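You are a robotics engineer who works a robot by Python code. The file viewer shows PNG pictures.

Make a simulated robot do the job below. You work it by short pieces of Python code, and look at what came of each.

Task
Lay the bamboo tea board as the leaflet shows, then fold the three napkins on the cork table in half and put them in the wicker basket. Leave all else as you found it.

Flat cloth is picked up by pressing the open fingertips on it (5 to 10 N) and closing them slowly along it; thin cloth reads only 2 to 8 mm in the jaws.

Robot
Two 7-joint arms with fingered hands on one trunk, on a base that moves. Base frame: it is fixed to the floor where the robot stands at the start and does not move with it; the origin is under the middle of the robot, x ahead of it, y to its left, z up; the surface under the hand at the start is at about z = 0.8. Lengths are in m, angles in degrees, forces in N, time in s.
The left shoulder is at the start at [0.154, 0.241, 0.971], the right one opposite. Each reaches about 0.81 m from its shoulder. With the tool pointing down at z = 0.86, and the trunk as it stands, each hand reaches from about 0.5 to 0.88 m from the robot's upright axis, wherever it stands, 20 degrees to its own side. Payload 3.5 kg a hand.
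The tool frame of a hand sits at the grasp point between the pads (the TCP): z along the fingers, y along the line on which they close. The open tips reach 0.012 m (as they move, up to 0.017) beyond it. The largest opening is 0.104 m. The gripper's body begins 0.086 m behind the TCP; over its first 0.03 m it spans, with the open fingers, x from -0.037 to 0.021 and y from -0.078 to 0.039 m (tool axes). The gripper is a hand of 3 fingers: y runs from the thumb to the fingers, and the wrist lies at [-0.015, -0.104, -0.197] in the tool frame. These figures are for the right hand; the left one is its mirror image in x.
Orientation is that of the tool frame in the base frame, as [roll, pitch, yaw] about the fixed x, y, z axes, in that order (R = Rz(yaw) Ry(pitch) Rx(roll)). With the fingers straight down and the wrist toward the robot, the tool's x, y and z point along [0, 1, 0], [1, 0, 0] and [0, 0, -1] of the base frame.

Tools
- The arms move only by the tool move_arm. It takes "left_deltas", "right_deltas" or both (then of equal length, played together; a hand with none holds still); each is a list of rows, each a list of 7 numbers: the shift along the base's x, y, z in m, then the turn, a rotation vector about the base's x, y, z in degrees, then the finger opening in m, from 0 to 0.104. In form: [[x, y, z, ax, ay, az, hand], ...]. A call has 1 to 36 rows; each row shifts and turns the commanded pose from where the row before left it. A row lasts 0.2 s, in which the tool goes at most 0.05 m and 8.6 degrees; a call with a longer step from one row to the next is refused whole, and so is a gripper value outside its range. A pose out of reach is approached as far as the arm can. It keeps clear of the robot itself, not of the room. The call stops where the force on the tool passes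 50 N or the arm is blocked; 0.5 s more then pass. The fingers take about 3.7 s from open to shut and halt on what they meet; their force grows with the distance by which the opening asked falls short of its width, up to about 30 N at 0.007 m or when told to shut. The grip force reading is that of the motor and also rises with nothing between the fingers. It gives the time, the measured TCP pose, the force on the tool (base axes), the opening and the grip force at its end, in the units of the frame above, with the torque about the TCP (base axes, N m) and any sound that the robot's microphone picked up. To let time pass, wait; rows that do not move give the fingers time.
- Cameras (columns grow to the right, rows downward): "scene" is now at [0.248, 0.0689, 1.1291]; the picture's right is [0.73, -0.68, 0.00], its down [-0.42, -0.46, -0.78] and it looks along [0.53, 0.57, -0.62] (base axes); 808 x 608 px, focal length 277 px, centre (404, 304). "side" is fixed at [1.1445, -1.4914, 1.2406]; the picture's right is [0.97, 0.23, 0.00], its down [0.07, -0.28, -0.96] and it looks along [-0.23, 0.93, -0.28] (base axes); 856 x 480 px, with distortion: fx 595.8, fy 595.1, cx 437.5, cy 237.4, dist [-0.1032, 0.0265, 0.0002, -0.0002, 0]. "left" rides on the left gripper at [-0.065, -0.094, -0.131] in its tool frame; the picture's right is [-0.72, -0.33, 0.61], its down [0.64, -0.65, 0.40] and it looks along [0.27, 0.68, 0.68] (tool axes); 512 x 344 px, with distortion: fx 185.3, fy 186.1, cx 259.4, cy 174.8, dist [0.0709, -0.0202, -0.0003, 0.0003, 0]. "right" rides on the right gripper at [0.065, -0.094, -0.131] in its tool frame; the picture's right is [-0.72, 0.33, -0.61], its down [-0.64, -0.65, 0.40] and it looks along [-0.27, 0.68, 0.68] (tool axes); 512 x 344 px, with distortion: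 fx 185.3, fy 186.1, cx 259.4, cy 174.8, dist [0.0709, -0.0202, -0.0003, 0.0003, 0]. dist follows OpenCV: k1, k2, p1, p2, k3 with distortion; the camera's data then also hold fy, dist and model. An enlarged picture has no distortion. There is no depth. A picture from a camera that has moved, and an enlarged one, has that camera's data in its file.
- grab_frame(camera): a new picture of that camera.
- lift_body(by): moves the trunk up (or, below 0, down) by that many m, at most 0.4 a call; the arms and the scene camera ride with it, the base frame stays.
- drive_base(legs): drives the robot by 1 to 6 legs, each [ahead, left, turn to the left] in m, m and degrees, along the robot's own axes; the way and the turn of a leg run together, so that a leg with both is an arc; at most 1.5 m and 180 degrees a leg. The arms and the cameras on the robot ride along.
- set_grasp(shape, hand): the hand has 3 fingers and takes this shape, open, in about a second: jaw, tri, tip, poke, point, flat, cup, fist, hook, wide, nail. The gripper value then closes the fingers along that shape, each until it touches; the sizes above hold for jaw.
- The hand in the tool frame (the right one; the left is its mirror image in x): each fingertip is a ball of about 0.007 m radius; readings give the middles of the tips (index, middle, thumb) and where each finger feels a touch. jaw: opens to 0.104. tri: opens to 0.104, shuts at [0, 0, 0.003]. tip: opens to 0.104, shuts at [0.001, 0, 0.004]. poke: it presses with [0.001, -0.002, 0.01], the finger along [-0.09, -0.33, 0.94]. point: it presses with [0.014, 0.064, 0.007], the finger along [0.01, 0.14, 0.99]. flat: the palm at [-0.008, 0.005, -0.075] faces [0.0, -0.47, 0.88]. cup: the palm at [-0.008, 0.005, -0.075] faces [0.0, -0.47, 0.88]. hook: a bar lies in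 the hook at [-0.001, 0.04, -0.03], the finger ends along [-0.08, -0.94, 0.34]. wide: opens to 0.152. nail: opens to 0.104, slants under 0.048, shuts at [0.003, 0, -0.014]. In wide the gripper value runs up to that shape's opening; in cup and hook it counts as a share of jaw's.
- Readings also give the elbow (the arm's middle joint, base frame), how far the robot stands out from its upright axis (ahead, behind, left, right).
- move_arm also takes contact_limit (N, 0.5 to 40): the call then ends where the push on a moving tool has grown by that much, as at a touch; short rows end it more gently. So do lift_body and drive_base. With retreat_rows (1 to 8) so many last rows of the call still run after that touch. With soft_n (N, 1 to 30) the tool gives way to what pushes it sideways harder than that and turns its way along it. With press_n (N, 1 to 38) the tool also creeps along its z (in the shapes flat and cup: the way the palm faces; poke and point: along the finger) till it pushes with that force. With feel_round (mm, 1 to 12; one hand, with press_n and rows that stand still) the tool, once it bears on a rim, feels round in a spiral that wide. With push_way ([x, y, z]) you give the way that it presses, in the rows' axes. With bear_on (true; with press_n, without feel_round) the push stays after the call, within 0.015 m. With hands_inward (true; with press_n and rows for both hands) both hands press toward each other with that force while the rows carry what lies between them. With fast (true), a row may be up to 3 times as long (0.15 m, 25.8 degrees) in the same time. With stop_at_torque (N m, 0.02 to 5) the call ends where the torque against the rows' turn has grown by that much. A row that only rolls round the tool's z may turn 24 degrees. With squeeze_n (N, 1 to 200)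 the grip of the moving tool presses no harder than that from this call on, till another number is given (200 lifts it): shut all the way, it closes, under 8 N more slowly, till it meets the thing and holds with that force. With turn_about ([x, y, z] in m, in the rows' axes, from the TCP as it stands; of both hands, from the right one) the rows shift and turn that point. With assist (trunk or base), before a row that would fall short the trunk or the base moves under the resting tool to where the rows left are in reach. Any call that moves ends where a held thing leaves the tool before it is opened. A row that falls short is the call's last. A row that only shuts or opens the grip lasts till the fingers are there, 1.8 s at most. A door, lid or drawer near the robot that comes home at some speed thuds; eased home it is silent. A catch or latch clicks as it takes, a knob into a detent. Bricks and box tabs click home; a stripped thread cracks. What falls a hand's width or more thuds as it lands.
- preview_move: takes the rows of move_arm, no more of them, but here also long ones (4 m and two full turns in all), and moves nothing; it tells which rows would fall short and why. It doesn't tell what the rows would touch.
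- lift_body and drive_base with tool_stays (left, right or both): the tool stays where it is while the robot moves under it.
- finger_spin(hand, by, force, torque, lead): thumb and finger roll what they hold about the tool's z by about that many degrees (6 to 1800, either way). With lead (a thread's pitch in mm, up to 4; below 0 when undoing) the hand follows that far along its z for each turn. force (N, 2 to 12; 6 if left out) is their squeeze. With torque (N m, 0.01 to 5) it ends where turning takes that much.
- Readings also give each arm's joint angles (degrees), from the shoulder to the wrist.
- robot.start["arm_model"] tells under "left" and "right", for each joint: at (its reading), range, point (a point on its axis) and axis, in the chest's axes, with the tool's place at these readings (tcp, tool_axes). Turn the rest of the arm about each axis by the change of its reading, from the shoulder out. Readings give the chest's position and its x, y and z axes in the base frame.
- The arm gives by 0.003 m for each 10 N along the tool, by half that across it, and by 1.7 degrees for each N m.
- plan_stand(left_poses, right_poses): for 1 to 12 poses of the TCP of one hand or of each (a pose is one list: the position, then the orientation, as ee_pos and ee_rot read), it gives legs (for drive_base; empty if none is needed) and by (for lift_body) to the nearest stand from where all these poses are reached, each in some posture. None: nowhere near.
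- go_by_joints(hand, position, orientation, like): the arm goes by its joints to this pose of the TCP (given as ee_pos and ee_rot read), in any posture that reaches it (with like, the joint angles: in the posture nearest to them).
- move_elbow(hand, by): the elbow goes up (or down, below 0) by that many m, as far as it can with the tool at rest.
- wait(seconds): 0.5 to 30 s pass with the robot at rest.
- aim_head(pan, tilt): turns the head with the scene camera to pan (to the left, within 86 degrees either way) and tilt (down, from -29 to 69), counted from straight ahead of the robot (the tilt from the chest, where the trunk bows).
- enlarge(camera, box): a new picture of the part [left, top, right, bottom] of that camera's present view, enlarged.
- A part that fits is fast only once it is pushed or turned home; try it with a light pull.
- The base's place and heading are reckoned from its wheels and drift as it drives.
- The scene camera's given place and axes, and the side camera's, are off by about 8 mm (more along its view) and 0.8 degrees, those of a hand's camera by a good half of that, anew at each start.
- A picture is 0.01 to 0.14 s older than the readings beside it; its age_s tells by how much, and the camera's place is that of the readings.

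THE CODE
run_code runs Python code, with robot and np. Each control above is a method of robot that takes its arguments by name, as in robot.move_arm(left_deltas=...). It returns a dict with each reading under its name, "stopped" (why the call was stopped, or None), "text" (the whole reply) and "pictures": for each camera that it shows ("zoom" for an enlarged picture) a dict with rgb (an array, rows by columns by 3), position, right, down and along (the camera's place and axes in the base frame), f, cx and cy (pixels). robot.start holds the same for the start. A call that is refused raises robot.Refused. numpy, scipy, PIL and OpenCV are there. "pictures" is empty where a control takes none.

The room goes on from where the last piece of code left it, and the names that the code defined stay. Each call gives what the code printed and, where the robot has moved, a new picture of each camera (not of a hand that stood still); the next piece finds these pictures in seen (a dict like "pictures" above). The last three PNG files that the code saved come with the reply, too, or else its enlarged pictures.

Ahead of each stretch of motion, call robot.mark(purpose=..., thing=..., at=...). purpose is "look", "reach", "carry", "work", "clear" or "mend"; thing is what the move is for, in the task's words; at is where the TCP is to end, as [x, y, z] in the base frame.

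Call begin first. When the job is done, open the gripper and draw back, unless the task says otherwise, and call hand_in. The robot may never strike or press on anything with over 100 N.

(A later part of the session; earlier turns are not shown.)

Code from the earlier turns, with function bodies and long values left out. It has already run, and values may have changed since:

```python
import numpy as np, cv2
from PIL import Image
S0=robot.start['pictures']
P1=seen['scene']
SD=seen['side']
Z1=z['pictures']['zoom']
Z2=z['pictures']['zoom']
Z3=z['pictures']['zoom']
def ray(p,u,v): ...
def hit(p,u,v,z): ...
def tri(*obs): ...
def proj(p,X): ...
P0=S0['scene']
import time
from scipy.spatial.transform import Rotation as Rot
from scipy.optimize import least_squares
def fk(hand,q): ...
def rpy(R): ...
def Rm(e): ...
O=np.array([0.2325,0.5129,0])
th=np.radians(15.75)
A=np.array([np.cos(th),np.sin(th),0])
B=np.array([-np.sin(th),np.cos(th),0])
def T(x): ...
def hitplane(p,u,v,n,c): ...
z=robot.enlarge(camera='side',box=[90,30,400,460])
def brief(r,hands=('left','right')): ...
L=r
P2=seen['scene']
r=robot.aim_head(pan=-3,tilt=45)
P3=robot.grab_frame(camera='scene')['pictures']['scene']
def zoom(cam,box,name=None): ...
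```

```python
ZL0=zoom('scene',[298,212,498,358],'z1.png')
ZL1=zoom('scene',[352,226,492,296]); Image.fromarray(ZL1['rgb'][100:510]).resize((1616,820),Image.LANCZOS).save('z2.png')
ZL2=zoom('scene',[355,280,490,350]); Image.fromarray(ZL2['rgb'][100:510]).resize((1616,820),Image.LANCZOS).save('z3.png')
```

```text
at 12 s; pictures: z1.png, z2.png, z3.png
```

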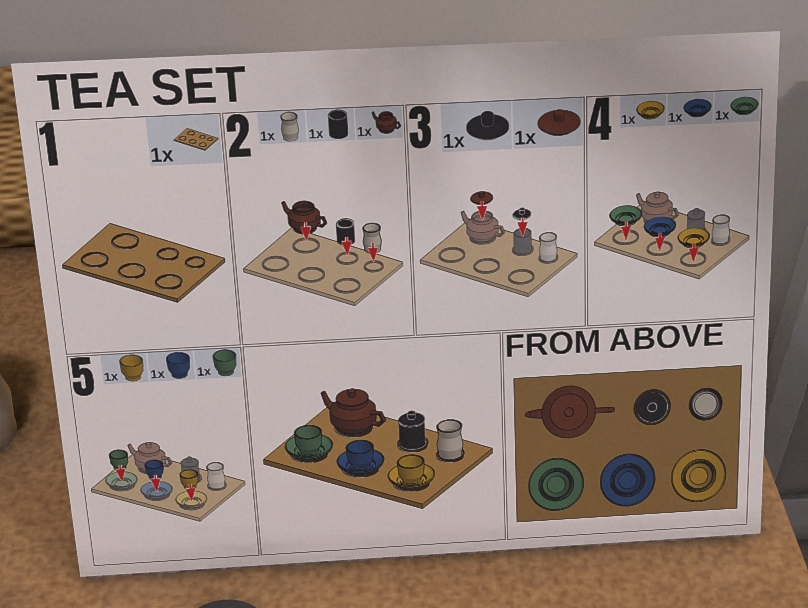

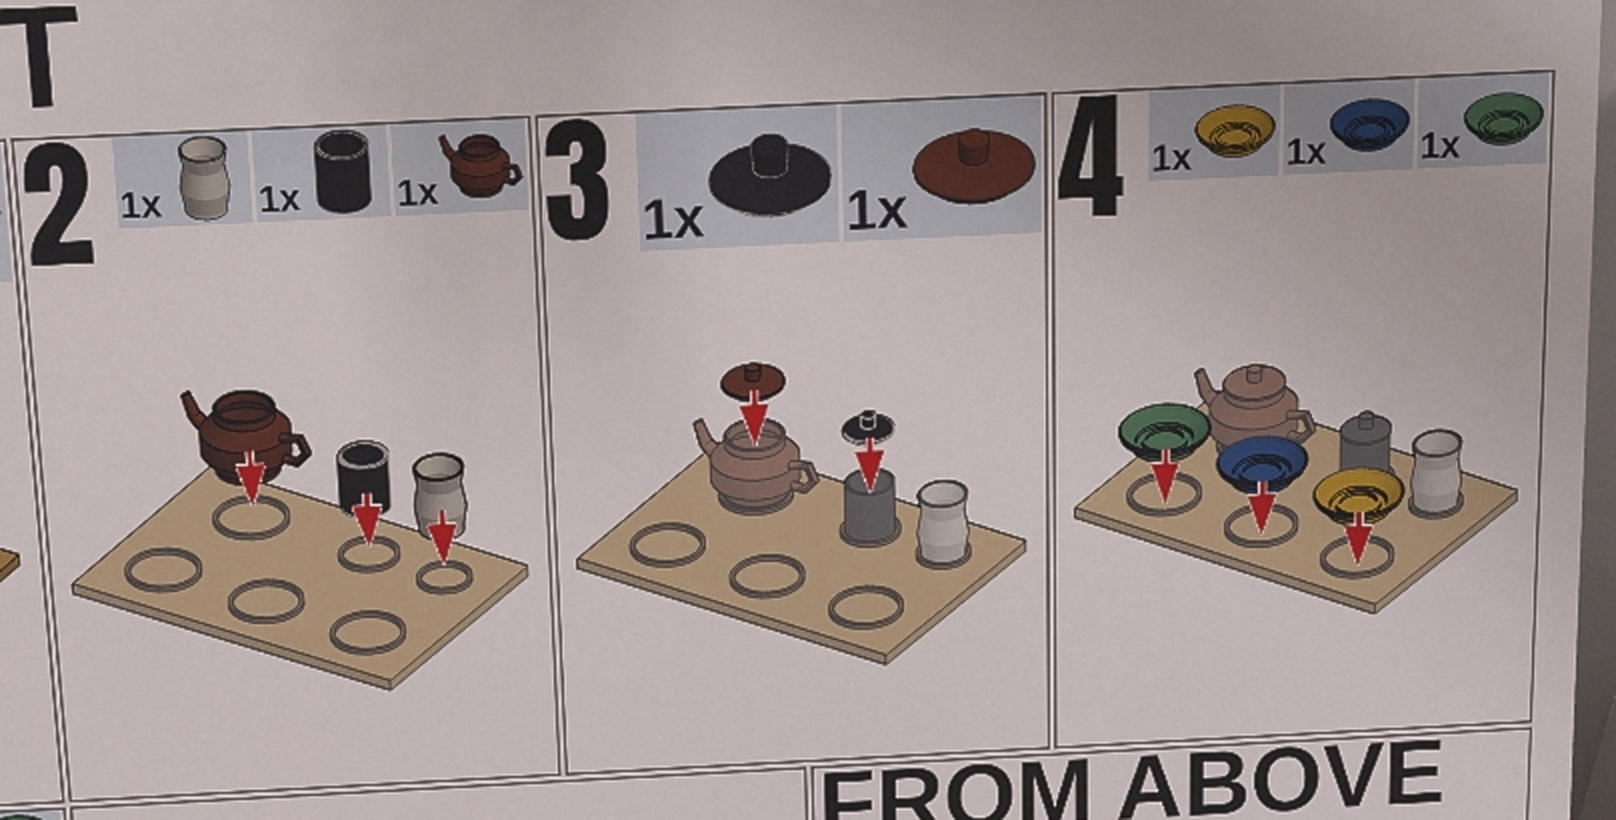

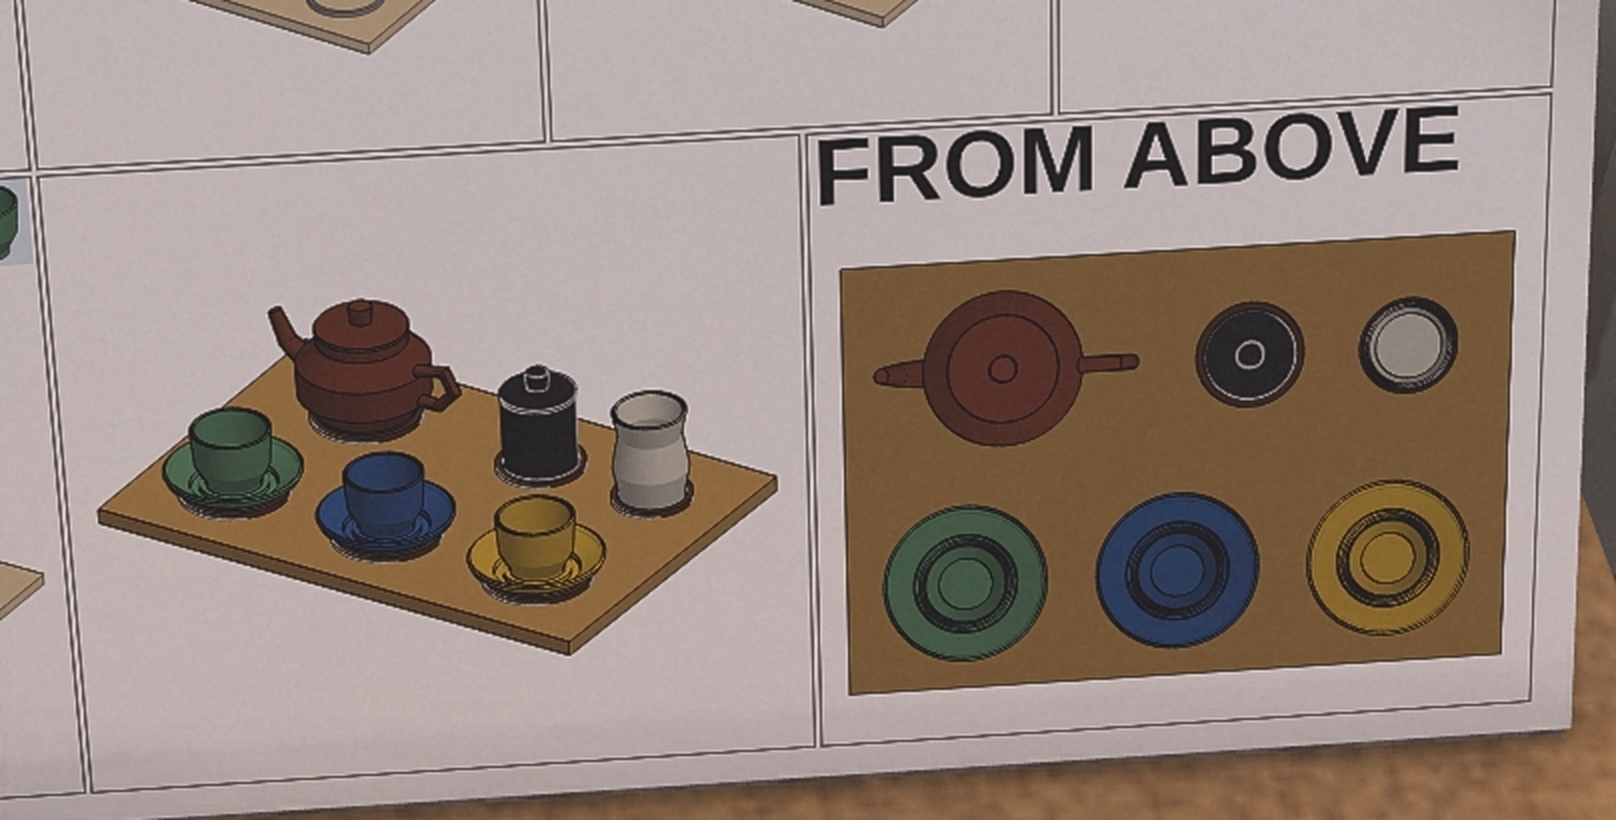

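```python
print({a:b for a,b in ZL1.items() if a!='rgb'})
def hires(cam,box,s=3):
    """stitch enlargements to one pinhole picture; box in px of the plain picture"""
    base=robot.grab_frame(camera=cam)['pictures'][cam]
    H,W=base['rgb'].shape[:2]; f=base['f']*s
    l,t,r_,b=box; out=np.zeros((int((b-t)*s),int((r_-l)*s),3),np.float32); wsum=np.zeros(out.shape[:2],np.float32)
    P=dict(position=base['position'],right=base['right'],down=base['down'],along=base['along'],f=f,cx=(base['cx']-l)*s,cy=(base['cy']-t)*s,cam=cam)
    w=W/s; h=H/s
    nx=max(1,int(np.ceil((r_-l-w)/(w*0.85)))+1); ny=max(1,int(np.ceil((b-t-h)/(h*0.85)))+1)
    for x0 in np.linspace(l,max(l,r_-w),nx):
        for y0 in np.linspace(t,max(t,b-h),ny):
            x0=min(x0,W-w); y0=min(y0,H-h)
            z=robot.enlarge(camera=cam,box=[int(x0),int(y0),int(x0+w),int(y0+h)])['pictures']['zoom']
            Kz=np.array([[z['f'],0,z['cx']],[0,z.get('fy',z['f']),z['cy']],[0,0,1]]); Rz=np.array([z['right'],z['down'],z['along']])
            K=np.array([[f,0,P['cx']],[0,f,P['cy']],[0,0,1]]); R=np.array([P['right'],P['down'],P['along']])
            Hm=K@R@np.linalg.inv(Rz)@np.linalg.inv(Kz)
            Sh=np.array([[1,0,-.5],[0,1,-.5],[0,0,1]]); Hm=Sh@Hm@np.linalg.inv(Sh)
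            hh,ww=z['rgb'].shape[:2]
            wt=np.outer(np.minimum(np.arange(hh),np.arange(hh)[::-1]).clip(0,30),np.minimum(np.arange(ww),np.arange(ww)[::-1]).clip(0,30)).astype(np.float32)
            im=cv2.warpPerspective(z['rgb'].astype(np.float32),Hm,out.shape[1::-1],flags=cv2.INTER_CUBIC,borderMode=cv2.BORDER_REPLICATE); wt=cv2.warpPerspective(wt,Hm,out.shape[1::-1])
            out+=im*wt[...,None]; wsum+=wt
    P['rgb']=(out/np.maximum(wsum,1e-6)[...,None]).clip(0,255).astype(np.uint8)
    return P
t0=time.time()
H3=hires('scene',[0,195,660,500],4); print(time.time()-t0)
HS=hires('side',[0,0,720,480],3); print(time.time()-t0)
HL3=hires('left',[140,0,512,344],3); HR3=hires('right',[0,0,420,344],3); print(time.time()-t0)
Image.fromarray(H3['rgb'][:,:1400]).save('z1.png'); Image.fromarray(HL3['rgb']).save('z2.png'); Image.fromarray(HR3['rgb']).save('z3.png')
```

```text
{'position': array([ 0.3185, -0.7632,  1.3781]), 'right': array([ 0.198 , -0.9802,  0.    ]), 'down': array([-0.6939, -0.1401, -0.7063]), 'along': array([ 0.6924,  0.1398, -0.7079]), 'f': 1597.9, 'cx': 300.1, 'cy': 552.2, 'age_s': 0.027}
6.070106267929077
12.479919195175171
18.84489893913269
at 12 s; pictures: z1.png, z2.png, z3.png
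```

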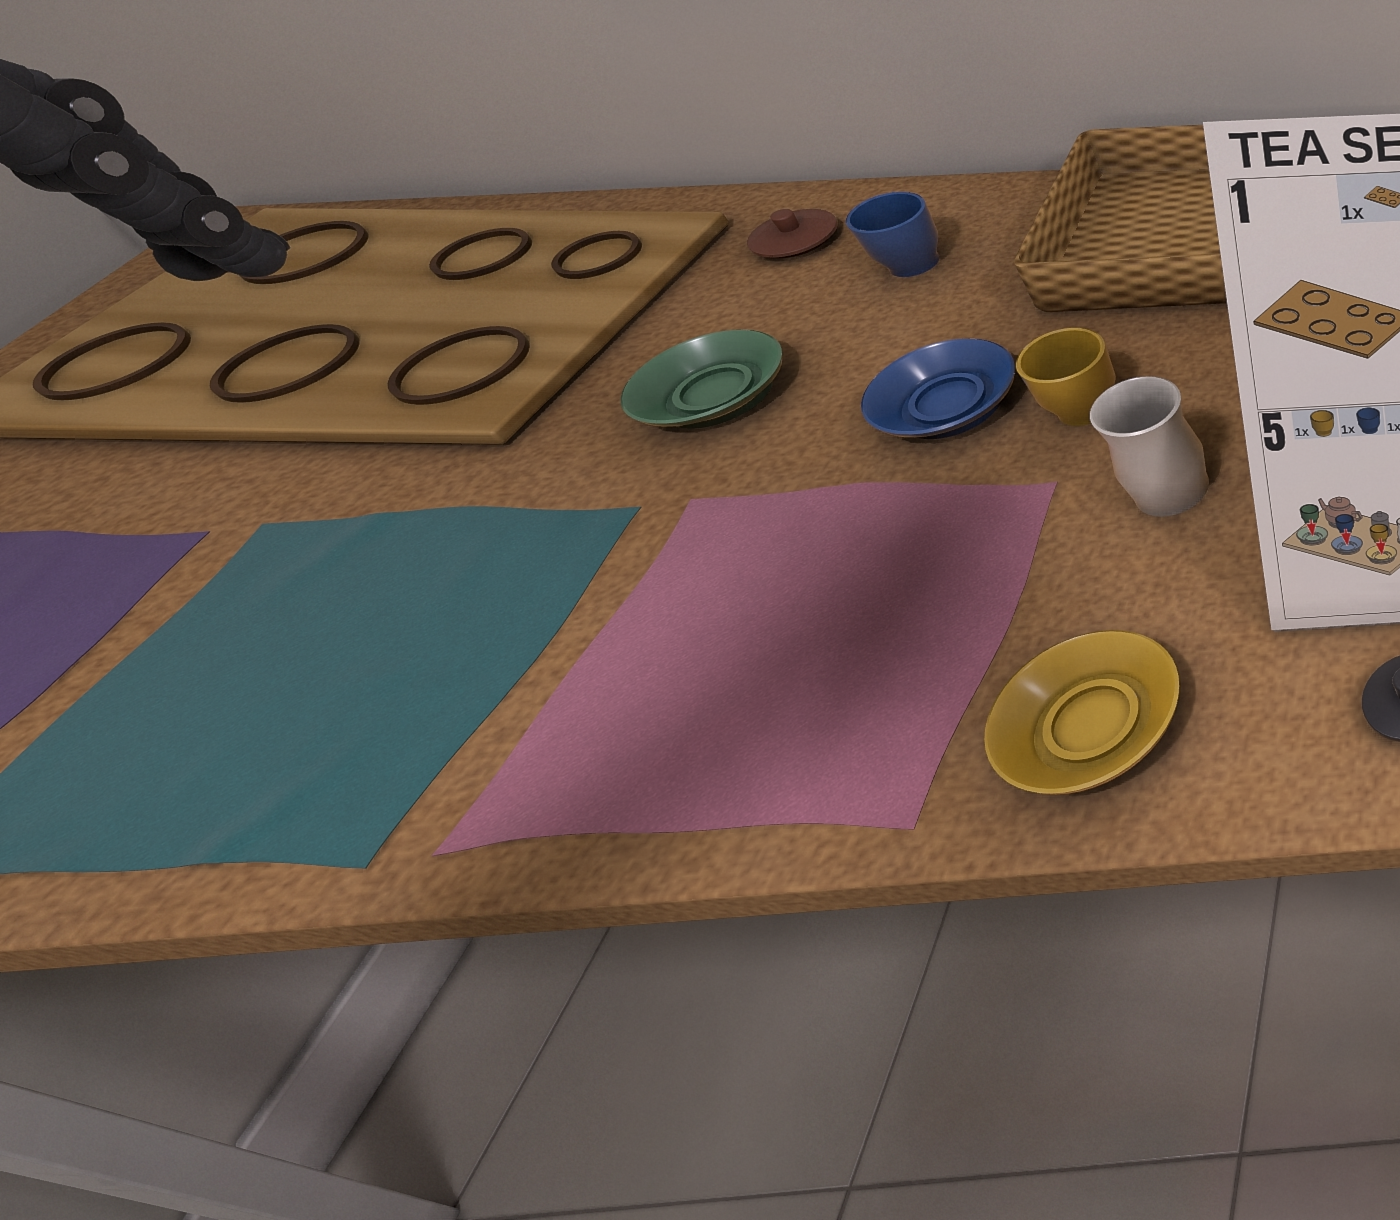

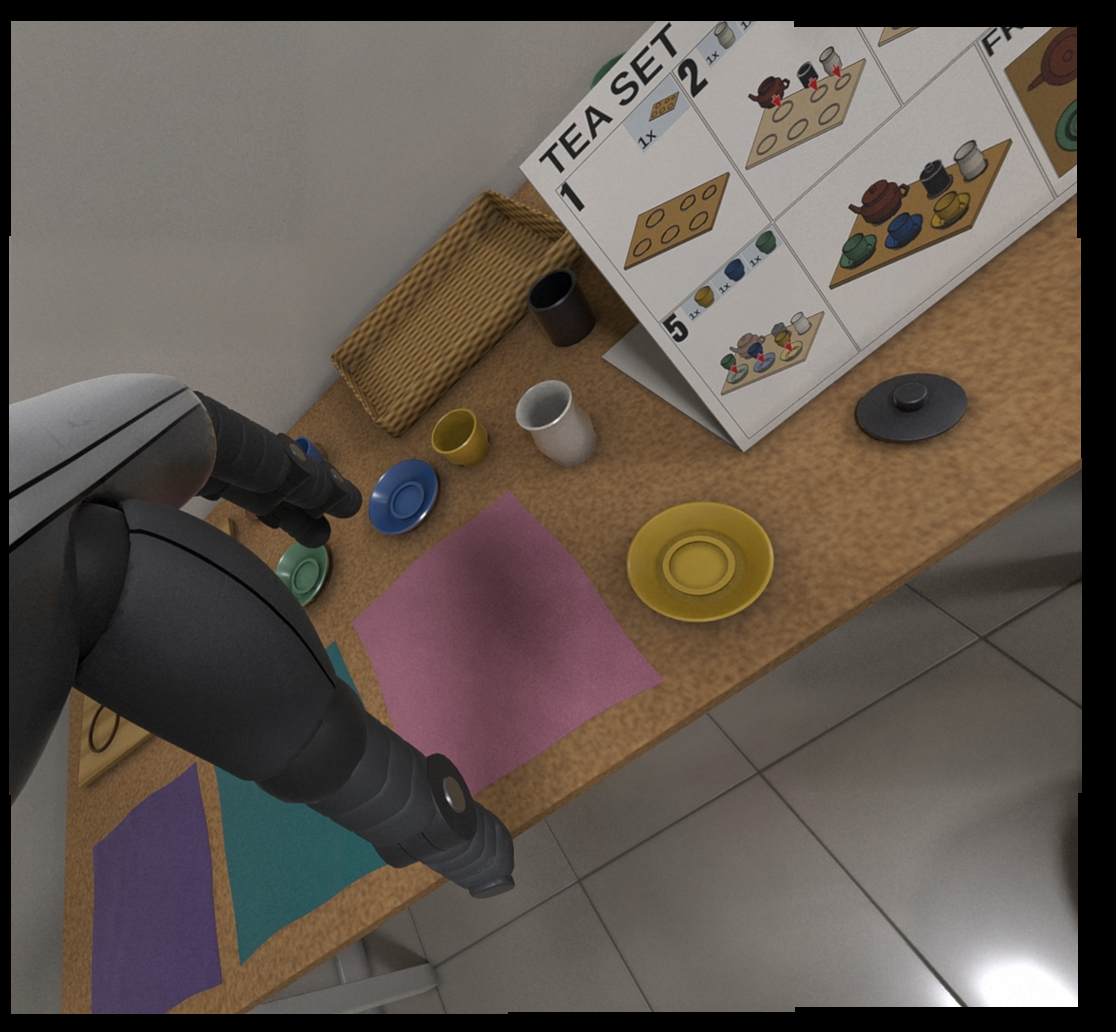

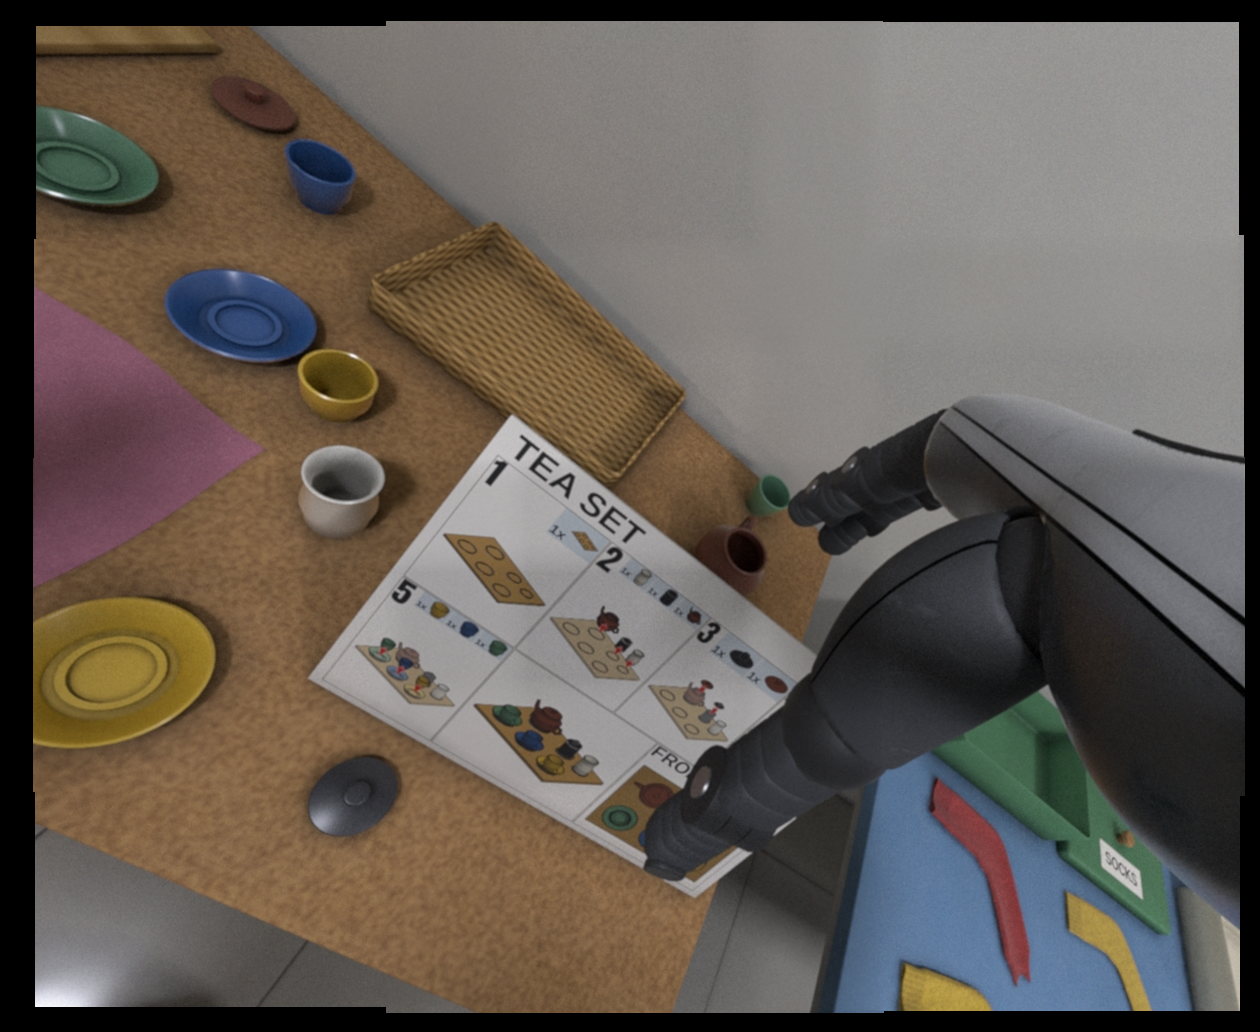

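```python
Image.fromarray(H3['rgb'][:,1150:]).save('z1.png')
Image.fromarray(HS['rgb'][400:1400,450:2160]).save('z2.png')
H3f=hires('scene',[290,90,400,170],6); 
HSf=hires('side',[190,0,350,110],6)
im=np.zeros((660,1620,3),np.uint8); im[:480,:660]=H3f['rgb']; im[:,660:]=HSf['rgb']; im=(255*(im/255.)**0.6).astype(np.uint8); Image.fromarray(im).save('z3.png')
R3=robot.grab_frame(camera='scene'); print([k for k in R3]); 
for k in L: 
    if 'fingertips' in k: print(k,L[k])
```

```text
['stopped', 'text', 'taken', 'pictures']
left_fingertips [[-0.0066, 0.0583, 0.0035], [0.0117, 0.0588, 0.0044], [-0.0001, -0.06, 0.0019]]
right_fingertips [[0.0058, 0.0567, 0.0033], [-0.0111, 0.0587, 0.0045], [-0.0001, -0.0597, 0.002]]
at 12 s; pictures: z1.png, z2.png, z3.png
```

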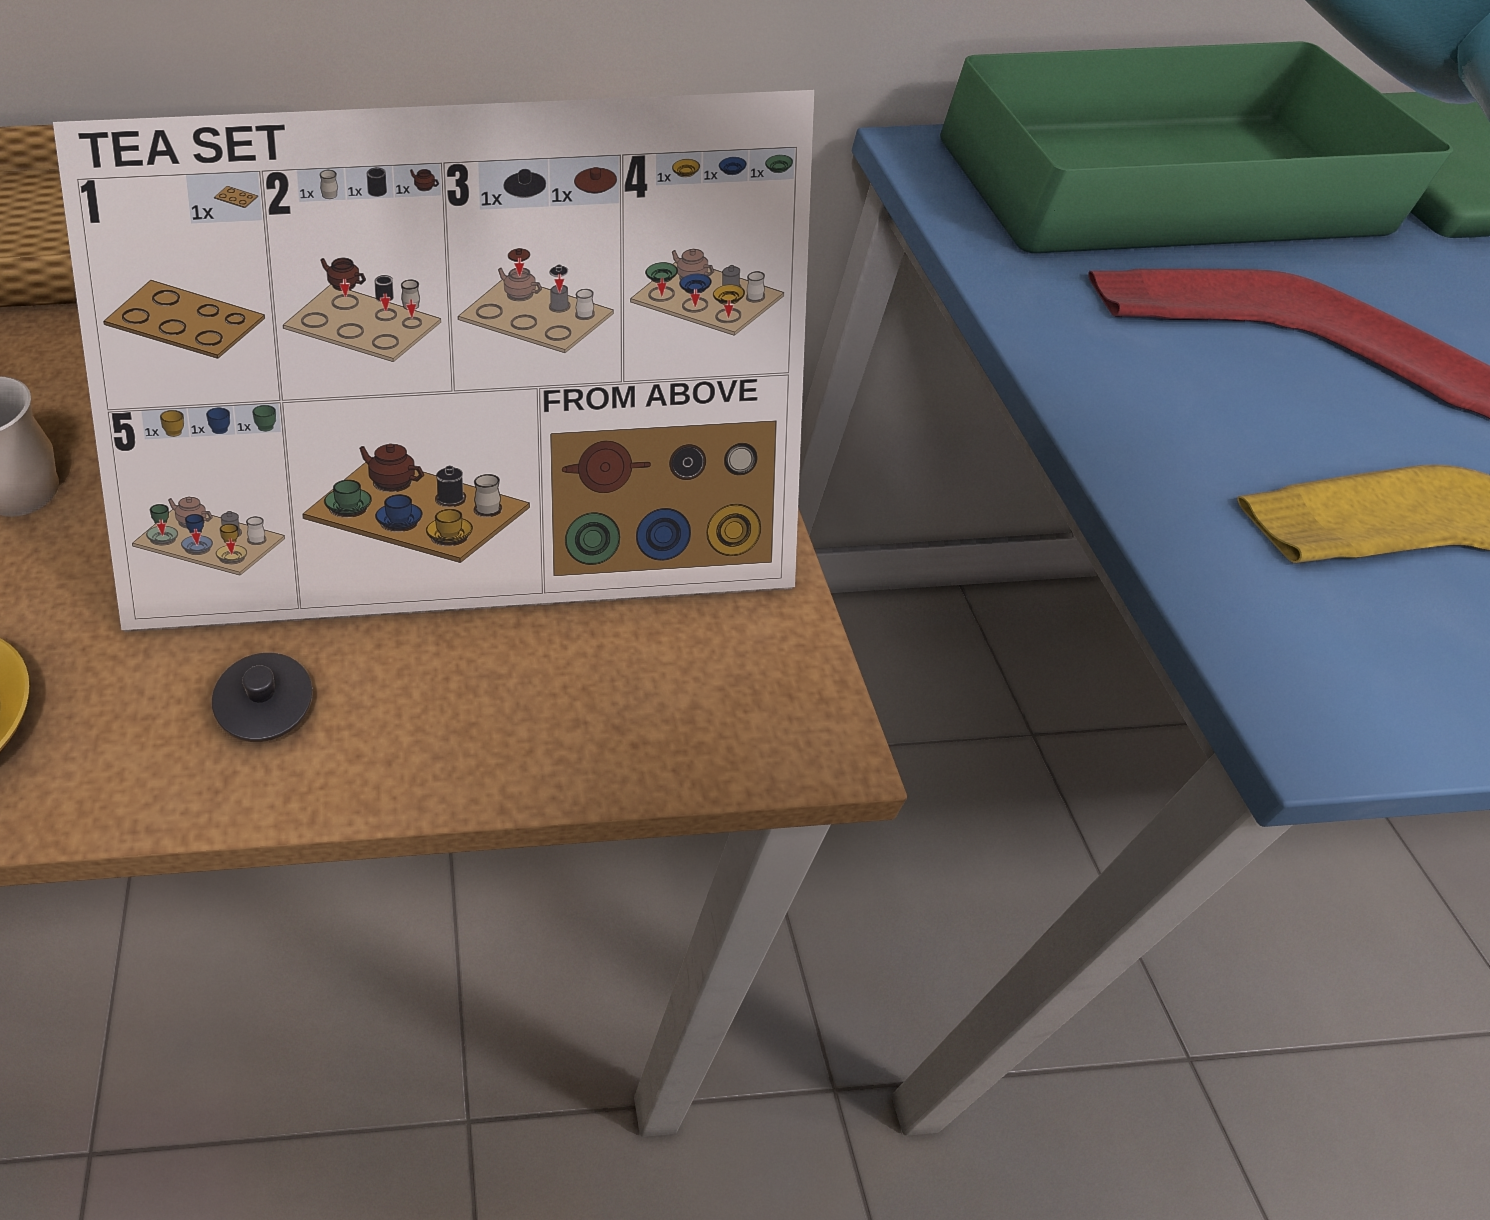

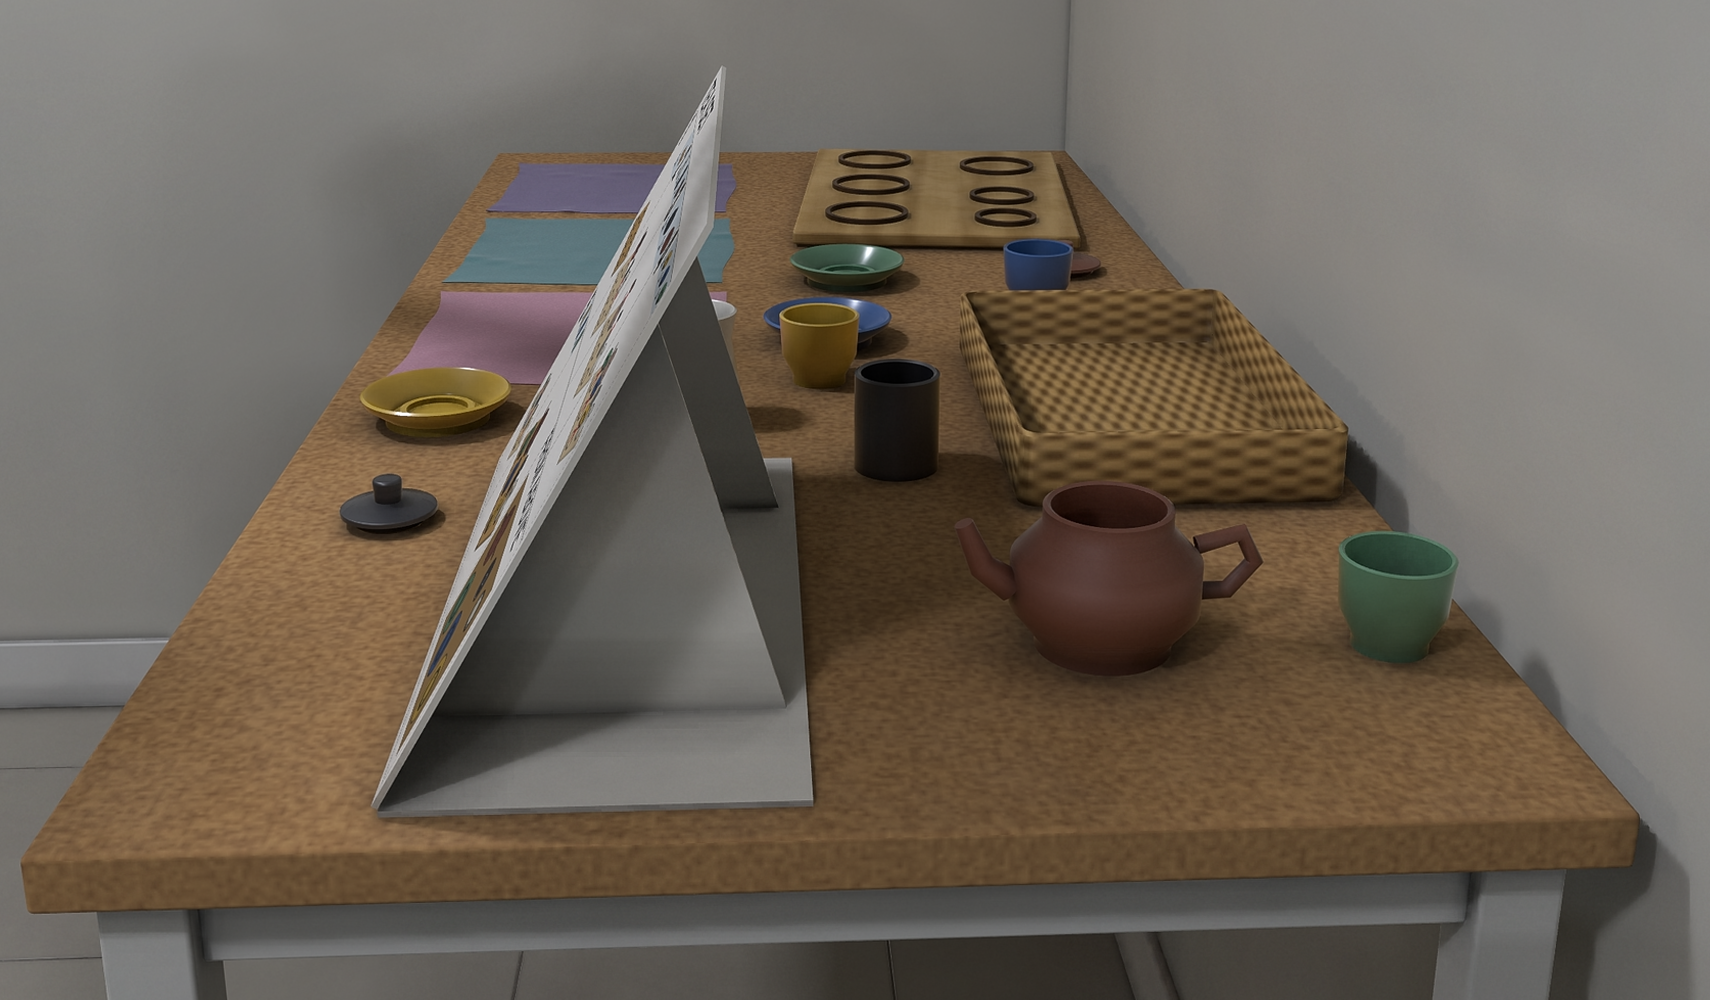

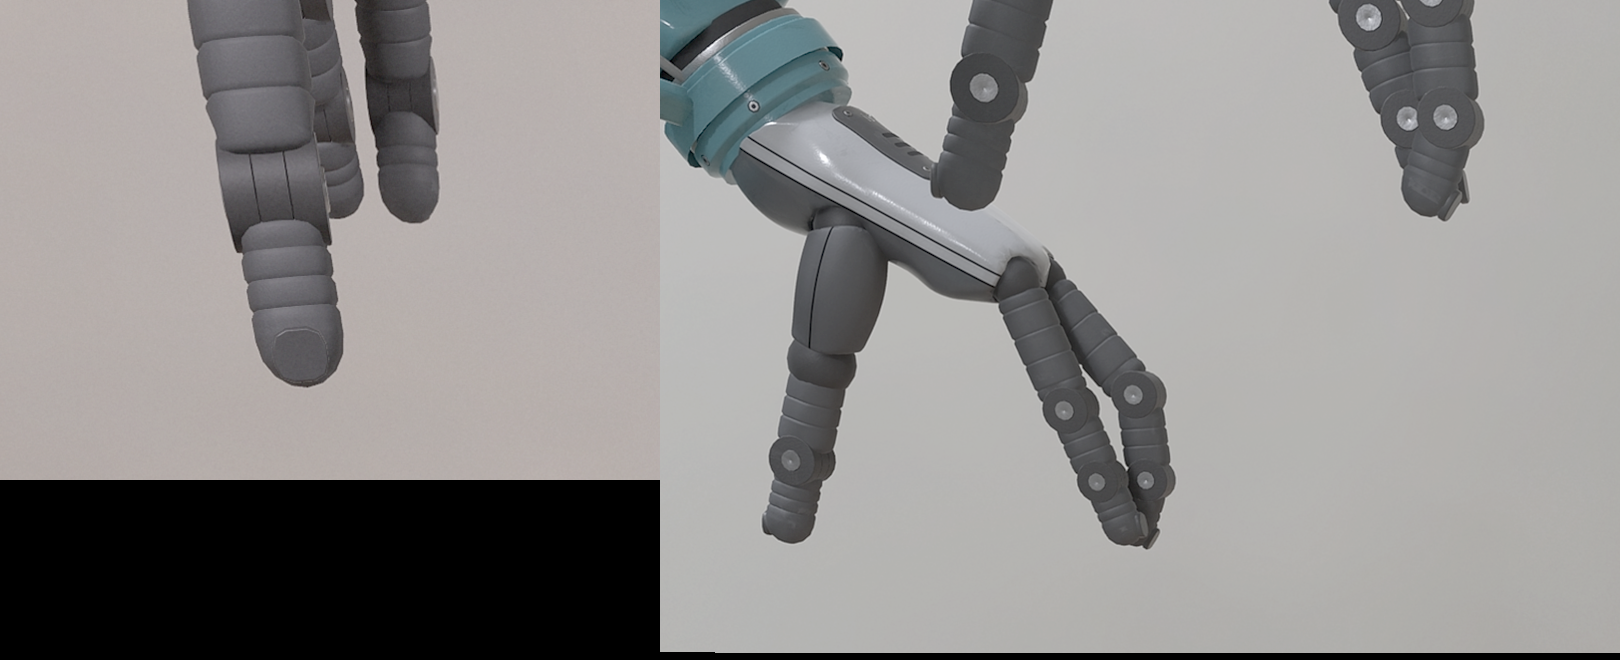

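```python
for p,c in ((P0,'scene'),(P1,'scene'),(Z1,'scene'),(Z2,'scene'),(P2,'scene'),(P3,'scene'),(SD,'side'),(Z3,'side'),(S0['left'],'left'),(S0['right'],'right')): p['cam']=c
PIC={}
def reg(name,p,stand): p['stand']=stand; PIC[name]=p; return p
for n,p,s in (('P0',P0,0),('P1',P1,0),('Z1',Z1,0),('Z2',Z2,0),('P2',P2,1),('H3',H3,1),('H3f',H3f,1),('HL3',HL3,1),('HR3',HR3,1),('HS',HS,-1),('HSf',HSf,-1),('SD',SD,-1),('L0',S0['left'],0),('R0',S0['right'],0)): reg(n,p,s)
OBS=[]  # (pic, landmark, u, v, sigma_px)
def add(pic,d,off=(0,0),sg=1.5):
    for k,(u,v) in d.items(): OBS.append((pic,k,u+off[0],v+off[1],sg))
add('H3',dict(pkFL=(433,855),pkFR=(914,829),pkBR=(1057,481),pkBL=(689,500),teFR=(367,868),teBR=(641,507),teBL=(262,523),puBR=(209,531)))
add('H3',dict(lTL=(53,122),lTR=(814,90),lBR=(795,587),lBL=(121,630),iTL=(77,179),iBL=(135,619),iX=(281,401),iB1=(299,608),tFR=(906,798),knob=(258,679)),(1150,0))
add('HS',dict(tFR=(22,863),tBR=(1637,815),tFL=(497,154),tBL=(1064,151),lTL=(722,66),lTR=(707,226),lBR=(373,804),pkFL=(441,292),pkBL=(727,293),teFR=(443,282),teFL=(485,220),puFR=(486,211),puFL=(520,164),puBL=(733,165),knob=(387,480)),(450,400),2)
add('HL3',dict(lTL=(519,166),lBL=(744,451),iTL=(556,186),iBL=(747,440),iX=(773,221),iB1=(859,350),pkBR=(509,491),pkFR=(663,680),pkBL=(352,623),teFL=(241,965),teBR=(334,641),puBR=(196,764),puFR=(222,983),puBL=(93,847),knob=(909,393)))
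add('HR3',dict(lTL=(512,415),lBL=(309,679),lBR=(696,897),iTL=(497,455),iBL=(323,679),iX=(513,649),iB1=(434,740),pkBR=(264,450),knob=(357,792)))
add('P0',dict(puFL=(257,344),puBL=(360,272),puBR=(466,310),puFR=(388,422),teFL=(411,434),teBL=(485,316),teBR=(659,376),teFR=(682,598),pkBL=(688,384),tFL=(211,342),tBL=(418,208)),sg=1)
add('P1',dict(pkBL=(174,445),pkBR=(309,354),pkFR=(413,400),pkFL=(295,558),teBR=(146,467),teFR=(268,605)),sg=1)
add('Z1',dict(lTL=(152,58),lBL=(416,574),iTL=(194,110),iBL=(417,558),iX=(402,288),iB1=(494,482),knob=(573,493)),sg=2)
add('Z2',dict(pkBR=(374,409),pkFR=(655,530)))
add('L0',dict(puBR=(318,106),teBL=(327,89),puBL=(244,203)),sg=1)
add('R0',dict(puBR=(73,146),teBL=(101,156),teBR=(229,208),pkBL=(241,213)),sg=1)
TIP=[] # (pic, stand, odom xyz, u, v, sg)
def tips(r,h): return np.array(r[h+'_ee_pos'])+np.array(r[h+'_fingertips'])@Rm(r[h+'_ee_rot']).T
tl,tr=tips(L,'left'),tips(L,'right')
TIP+=[('H3f',1,tr[2],298,343,5),('H3f',1,tr[1],409,192,4),('H3f',1,tr[0],334,190,5),('HSf',1,tr[2],312,180,4),('HSf',1,tr[1],768,190,4),('HSf',1,tl[2],132,520,4),('HSf',1,tl[0],462,524,4),('H3',1,tl[0],262,252,4),
 ('HL3',1,tl[2],487,868,4),('HL3',1,tl[0],341,497,3),('HL3',1,tl[1],313,528,3),('HR3',1,tr[2],667,855,4),('HR3',1,tr[0],806,510,3),('HR3',1,tr[1],836,538,3)]
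t0l,t0r=tips(robot.start,'left'),tips(robot.start,'right')
TIP+=[('P0',0,t0l[2],269.5,279,1.5),('P0',0,t0r[2],701,266,2.5),('SD',0,t0r[2],328,154,1),('SD',0,t0r[1],372,141,1)]
def Rz(a): c,s=np.cos(a),np.sin(a); return np.array([[c,-s,0],[s,c,0],[0,0,1]])
g0=np.array([-(O@A),-(O@B),-th])
CAL=dict(scene=np.zeros(6),left=np.zeros(6),right=np.zeros(6),side=np.zeros(6)); G={-1:g0.copy(),0:g0.copy(),1:g0.copy()}
def toW(x,g): return np.array(x,float)@Rz(g[2]).T+np.array([g[0],g[1],0])
def toO(x,g): return (np.array(x,float)-np.array([g[0],g[1],0]))@Rz(g[2])
def cam(p,cal=None,g=None):
    """corrected camera in table frame"""
    e=(cal or CAL)[p['cam']]; g=G[p['stand']] if g is None else g
    R=np.array([p['right'],p['down'],p['along']]).T; U,_,Vt=np.linalg.svd(R); R=U@Vt
    pos=np.array(p['position'])+R@e[:3]; R=Rz(g[2])@R@Rot.from_rotvec(e[3:]).as_matrix()
    q=dict(p); q.update(position=toW(pos,g),right=R[:,0],down=R[:,1],along=R[:,2]); return q
LM={}; ZT=[0.8]
PRI=dict(scene=(0.008,0.014),side=(0.01,0.014),left=(0.005,0.008),right=(0.005,0.008))
ONPLANE={k:0.001 for k in('pkFL','pkFR','pkBR','pkBL','teFL','teFR','teBR','teBL','puFL','puFR','puBR','puBL')}; ONPLANE.update(tFL=0,tFR=0,tBL=0,tBR=0)
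PAIRS=[] # plane correspondences (picA,uvA,picB,uvB,dz,sg_m)
ZPRI=[0.8,0.01]
def hits(c,uv,z):
    uv=np.asarray(uv,float); fx=c['f']; fy=c.get('fy',fx)
    if c.get('dist') is not None:
        K=np.array([[fx,0,c['cx']],[0,fy,c['cy']],[0,0,1.]]); xy=cv2.undistortPointsIter(uv.reshape(-1,1,2),K,np.array(c['dist'],float),None,None,(3,30,1e-9))[:,0]
    else: xy=(uv-[c['cx'],c['cy']])/[fx,fy]
    d=xy[:,:1]*c['right']+xy[:,1:]*c['down']+c['along']; o=c['position']
    return o+d*((z-o[2])/d[:,2:])
def BA(verbose=True):
    names=sorted({o[1] for o in OBS})
    for n in names:
        if n not in LM:
            ob=[(cam(PIC[o[0]]),o[2],o[3]) for o in OBS if o[1]==n]
            LM[n]=hit(*ob[0],ZT[0]) if (n in ONPLANE or len(ob)<2) else tri(*ob)[0]
    cs=list(CAL); ss=[s for s in G if s>=0]
    x0=np.concatenate([CAL[c] for c in cs]+[G[s] for s in ss]+[LM[n] for n in names]+[ZT])
    bypic={}
    for o in OBS: bypic.setdefault(o[0],[]).append(o)
    def un(x):
        cal={c:x[6*i:6*i+6] for i,c in enumerate(cs)}; k=24
        g={s:x[k+3*i:k+3*i+3] for i,s in enumerate(ss)}; g[-1]=g[0]; k+=3*len(ss)
        lm={n:x[k+3*i:k+3*i+3] for i,n in enumerate(names)}; return cal,g,lm,x[-1]
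    def res(x,lab=None):
        cal,g,lm,zt=un(x); out=[]; C={n:cam(p,cal,g[p['stand']]) for n,p in PIC.items()}
        for pn,os_ in bypic.items():
            d=(proj(C[pn],[lm[o[1]] for o in os_])-[o[2:4] for o in os_])/np.array([[o[4]] for o in os_]); out.append(d.ravel())
            if lab is not None: lab+=[(pn,o[1],dd*o[4],np.linalg.norm(dd)) for o,dd in zip(os_,d)]
        for pn,s,X,u,v,sg in TIP:
            d=(proj(C[pn],toW(X,g[s]))[0]-[u,v])/sg; out.append(d)
            if lab is not None: lab.append((pn,'tip',d*sg,np.linalg.norm(d)))
        for pa,ua,pb,ub,dz,sg in PAIRS:
            d=(hits(C[pa],ua,zt+dz)-hits(C[pb],ub,zt+dz))[:,:2]; out.append(d.ravel()/sg)
            if lab is not None: print(pa,pb,len(ua),'rms mm',np.round(np.sqrt((d**2).mean(0))*1000,2),'mean',np.round(d.mean(0)*1000,2))
        for c in cs: out.append(cal[c]/np.repeat(PRI[c],3))
        for n in names:
            if n in ONPLANE: out.append([(lm[n][2]-zt-ONPLANE[n])/0.0007])
        out.append(np.array([lm['tFL'][0],lm['tFL'][1],lm['tFR'][0],lm['tBL'][1],lm['tBR'][1]-lm['tFR'][1],lm['tBL'][0]-lm['tBR'][0]])/[1e-4,1e-4,1e-4,2e-3,1e-3,1e-3])
        out.append([(zt-ZPRI[0])/ZPRI[1]])
        return np.concatenate(out)
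    s=least_squares(res,x0,loss='soft_l1',f_scale=1.5,x_scale=0.01)
    cal,g,lm,zt=un(s.x); CAL.update(cal); G.update(g); LM.update(lm); ZT[0]=zt
    lab=[]; res(s.x,lab)
    sd=np.sqrt(np.diag(np.linalg.inv(s.jac.T@s.jac)))
    if verbose:
        print('cost',s.cost,'zt',zt,'+-',sd[-1])
        for i,c in enumerate(cs): print(c,np.round(cal[c][:3]*1000,1),np.round(np.degrees(cal[c][3:]),2),'+-',np.round(sd[6*i:6*i+3]*1000,1),np.round(np.degrees(sd[6*i+3:6*i+6]),2))
        for k in ss: print('G',k,g[k][:2],np.degrees(g[k][2]))
        for l in sorted(lab,key=lambda l:-l[3])[:8]: print(l)
BA()
for n in LM: print(n,LM[n])
```

```text
cost 78.87625300896644 zt 0.7988010722964357 +- 0.0010521815080594184
scene [-4.8  8.6  3.5] [-0.19 -0.45 -0.03] +- [0.7 1.1 0.5] [0.11 0.08 0.05]
left [-1.5 -1.1 10.6] [-0.52 -0.76  0.17] +- [0.8 1.2 0.9] [0.15 0.13 0.09]
right [ 2.3 -2.7  3.7] [-0.48 -0.75 -0.41] +- [1.  1.1 1.6] [0.17 0.18 0.14]
side [-5.9  4.2  9.7] [ 0.    0.62 -0.3 ] +- [2.7 1.6 3.5] [0.06 0.09 0.1 ]
G 0 [-0.3573 -0.4197] -16.621127178037113
G 1 [-0.3608 -0.42  ] -15.97246318143474
('SD', 'tip', array([  3.7761, -14.9709]), np.float64(15.439786277674257))
('HL3', 'tip', array([ -0.1137, -12.8441]), np.float64(3.211160428074108))
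('HR3', 'tip', array([ 4.7348, -8.196 ]), np.float64(2.3663310495070387))
('HL3', 'tip', array([6.6912, 2.3607]), np.float64(2.36515191812876))
('L0', 'puBL', array([-2.177 ,  0.7106]), np.float64(2.290055958702235))
('P1', 'teFR', array([ 0.9418, -1.8849]), np.float64(2.1070542373132306))
('H3', 'pkBR', array([0.1562, 2.9978]), np.float64(2.001236908236222))
('P0', 'puBL', array([1.6847, 0.6561]), np.float64(1.8079826057283375))
iB1 [ 0.1446 -1.1612  0.8109]
iBL [ 0.1441 -1.0603  0.8094]
iTL [ 0.274  -1.0612  1.039 ]
iX [ 0.2081 -1.1606  0.9255]
knob [ 0.0857 -1.1404  0.8264]
lBL [ 0.1398 -1.052   0.8052]
lBR [ 0.1401 -1.4708  0.8062]
lTL [ 0.2906 -1.0519  1.0643]
lTR [ 0.2898 -1.4712  1.0645]
pkBL [ 0.2831 -0.6355  0.8   ]
pkBR [ 0.2789 -0.8835  0.8003]
pkFL [ 0.0328 -0.6287  0.8006]
pkFR [ 0.0291 -0.876   0.7994]
puBL [ 0.285  -0.0821  0.7999]
puBR [ 0.2805 -0.3229  0.7993]
puFL [ 0.0347 -0.0682  0.7998]
puFR [ 0.0312 -0.3164  0.8   ]
tBL [0.6959 0.0005 0.7988]
tBR [ 0.696  -1.4948  0.7989]
tFL [ 0.     -0.      0.7987]
tFR [-0.     -1.4949  0.7984]
teBL [ 0.2831 -0.3563  0.8001]
teBR [ 0.2802 -0.6032  0.7995]
teFL [ 0.0342 -0.3479  0.7996]
teFR [ 0.0289 -0.5961  0.7997]
at 12 s; pictures: none, as the robot has not moved
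```

```python
TIP=[t for t in TIP if t[0]!='SD']
def ortho(c,z,ar=(-0.05,0.75),br=(0.05,-1.55),res=0.001):
    a=np.arange(ar[1],ar[0],-res); b=np.arange(br[0],br[1],-res)
    bb,aa=np.meshgrid(b,a); X=np.stack([aa.ravel(),bb.ravel(),np.full(aa.size,z)],1)
    uv=proj(c,X); Y=X-c['position']; dep=Y@c['along']; 
    bad=(dep<0.02)
    if c.get('dist') is not None: bad|=((Y@c['right'])**2+(Y@c['down'])**2>3.2*dep**2)
    uv[bad]=-10
    uv=(uv-0.5).astype(np.float32).reshape(aa.shape+(2,))
    return cv2.remap(c['rgb'],uv[...,0],uv[...,1],cv2.INTER_LINEAR),(a[0],b[0],res)
def corkmask(im):
    h=cv2.cvtColor(cv2.GaussianBlur(im,(0,0),1.5),cv2.COLOR_RGB2HSV)
    return (h[...,0]>=8)&(h[...,0]<=17)&(h[...,1]>85)&(h[...,1]<175)&(h[...,2]>45)
def hp(im):
    g=np.log(im.astype(np.float32).mean(2)+5); return cv2.GaussianBlur(g,(0,0),1.2)-cv2.GaussianBlur(g,(0,0),5)
def match(pa,pb,w=20,s=8,thr=0.55,step=30,show=False):
    ca,cb=cam(PIC[pa]),cam(PIC[pb]); ia,(a0,b0,rs)=ortho(ca,ZT[0]); ib,_=ortho(cb,ZT[0])
    ma,mb=corkmask(ia),corkmask(ib); ha,hb=hp(ia),hp(ib); XA=[];XB=[]
    for i in range(55+w,745-w,step):
        for j in range(55+w,1545-w,step):
            if ma[i-w-3:i+w+3,j-w-3:j+w+3].mean()<0.99 or mb[i-w-3:i+w+3,j-w-3:j+w+3].mean()<0.99: continue
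            if ha[i-w:i+w,j-w:j+w].std()>0.06: continue
            m=cv2.matchTemplate(hb[i-w-s:i+w+s,j-w-s:j+w+s],ha[i-w:i+w,j-w:j+w],cv2.TM_CCOEFF_NORMED)
            y,x=np.unravel_index(m.argmax(),m.shape)
            if m[y,x]<thr or not(0<y<2*s and 0<x<2*s): continue
            dy=0.5*(m[y-1,x]-m[y+1,x])/(m[y-1,x]-2*m[y,x]+m[y+1,x]); dx=0.5*(m[y,x-1]-m[y,x+1])/(m[y,x-1]-2*m[y,x]+m[y,x+1])
            XA.append([a0-i*rs,b0-j*rs,ZT[0]]); XB.append([a0-(i+y-s+dy)*rs,b0-(j+x-s+dx)*rs,ZT[0]])
    if len(XA)<3: print(pa,pb,'few'); return None
    XA,XB=np.array(XA),np.array(XB); d=(XB-XA)[:,:2]*1000
    print(pa,pb,len(XA),'median',np.median(d,0),'std',d.std(0))
    return (pa,proj(ca,XA),pb,proj(cb,XB),0.0,0.0007)
PAIRS=[]
for pa,pb in(('H3','HL3'),('H3','HR3'),('H3','HS'),('HL3','HS'),('HR3','HS'),('HL3','HR3'),('H3','P0'),('H3','P1'),('H3','Z2'),('H3','Z1'),('P2','H3'),('P2','HS'),('Z1','HS')):
    m=match(pa,pb)
    if m: PAIRS.append(m)
BA()
im,_=ortho(cam(H3),ZT[0]); Image.fromarray(im).save('z1.png')
```

```text
H3 HL3 31 median [-0.5912 -0.8901] std [0.7629 0.7997]
H3 HR3 67 median [-1.0864  0.1609] std [0.6334 1.1988]
H3 HS 52 median [-1.3316  2.6639] std [0.9786 0.553 ]
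HL3 HS 17 median [0.2245 3.4878] std [0.4442 0.5201]
HR3 HS 46 median [-0.22   1.679] std [2.3979 1.216 ]
HL3 HR3 28 median [-0.108   0.2721] std [0.4027 0.3693]
H3 P0 38 median [1.2064 0.121 ] std [0.4405 0.6448]
H3 P1 41 median [0.3486 0.0197] std [0.3573 0.5686]
H3 Z2 18 median [ 0.001  -0.9136] std [0.2225 0.3515]
H3 Z1 10 median [-0.1354 -1.0473] std [0.0425 0.0563]
P2 H3 21 median [ 0.0346 -0.2388] std [0.0758 0.0407]
P2 HS 21 median [-1.6025  2.479 ] std [0.1089 0.0648]
Z1 HS 14 median [-1.2141  3.7018] std [0.1875 0.5046]
H3 HL3 31 rms mm [0.08 0.07] mean [0.02 0.02]
H3 HR3 67 rms mm [0.12 0.1 ] mean [-0.02 -0.01]
H3 HS 52 rms mm [0.09 0.13] mean [-0.03 -0.01]
HL3 HS 17 rms mm [0.1  0.33] mean [0.02 0.02]
HR3 HS 46 rms mm [0.14 0.13] mean [-0.03 -0.02]
HL3 HR3 28 rms mm [0.32 0.19] mean [ 0.03 -0.  ]
H3 P0 38 rms mm [0.13 0.21] mean [-0.06 -0.01]
H3 P1 41 rms mm [0.17 0.24] mean [ 0.06 -0.01]
H3 Z2 18 rms mm [0.22 0.09] mean [0.   0.04]
H3 Z1 10 rms mm [0.05 0.07] mean [-0.02 -0.  ]
P2 H3 21 rms mm [0.11 0.04] mean [0.09 0.01]
P2 HS 21 rms mm [0.11 0.06] mean [0.1  0.02]
Z1 HS 14 rms mm [0.14 0.06] mean [0.05 0.01]
cost 80.15765372063518 zt 0.7999644367168041 +- 0.00045090089450395345
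scene [-4.6  8.5  3.2] [-0.16 -0.5  -0.02] +- [0.2 0.3 0.2] [0.01 0.02 0.02]
left [-1.1 -0.9  8.6] [-0.51 -0.94  0.07] +- [0.5 0.4 0.3] [0.03 0.04 0.02]
right [ 0.7 -1.3 -0.1] [-0.16 -0.42 -0.46] +- [0.4 0.4 0.3] [0.03 0.04 0.02]
side [-3.8  4.7 10.4] [ 0.05  0.53 -0.33] +- [1.  0.5 1.1] [0.01 0.03 0.01]
G 0 [-0.3571 -0.4187] -16.676133524968815
G 1 [-0.3607 -0.419 ] -16.007658255808003
('HR3', 'tip', array([ 10.6552, -18.8949]), np.float64(5.42304542450963))
('HL3', 'tip', array([ -2.3589, -18.5492]), np.float64(4.67463343835626))
('HL3', 'tip', array([7.6984, 1.9908]), np.float64(2.650531578554575))
('L0', 'puBL', array([-2.0253,  1.0469]), np.float64(2.279881492698672))
('HL3', 'iTL', array([-0.3283,  3.3581]), np.float64(2.2493954616738643))
('P1', 'teFR', array([ 0.7519, -1.676 ]), np.float64(1.8369110106408906))
('H3', 'pkBR', array([0.1297, 2.6211]), np.float64(1.7495246387795549))
('P1', 'pkBL', array([-1.5761,  0.5661]), np.float64(1.67473290332515))
at 12 s; pictures: z1.png
```

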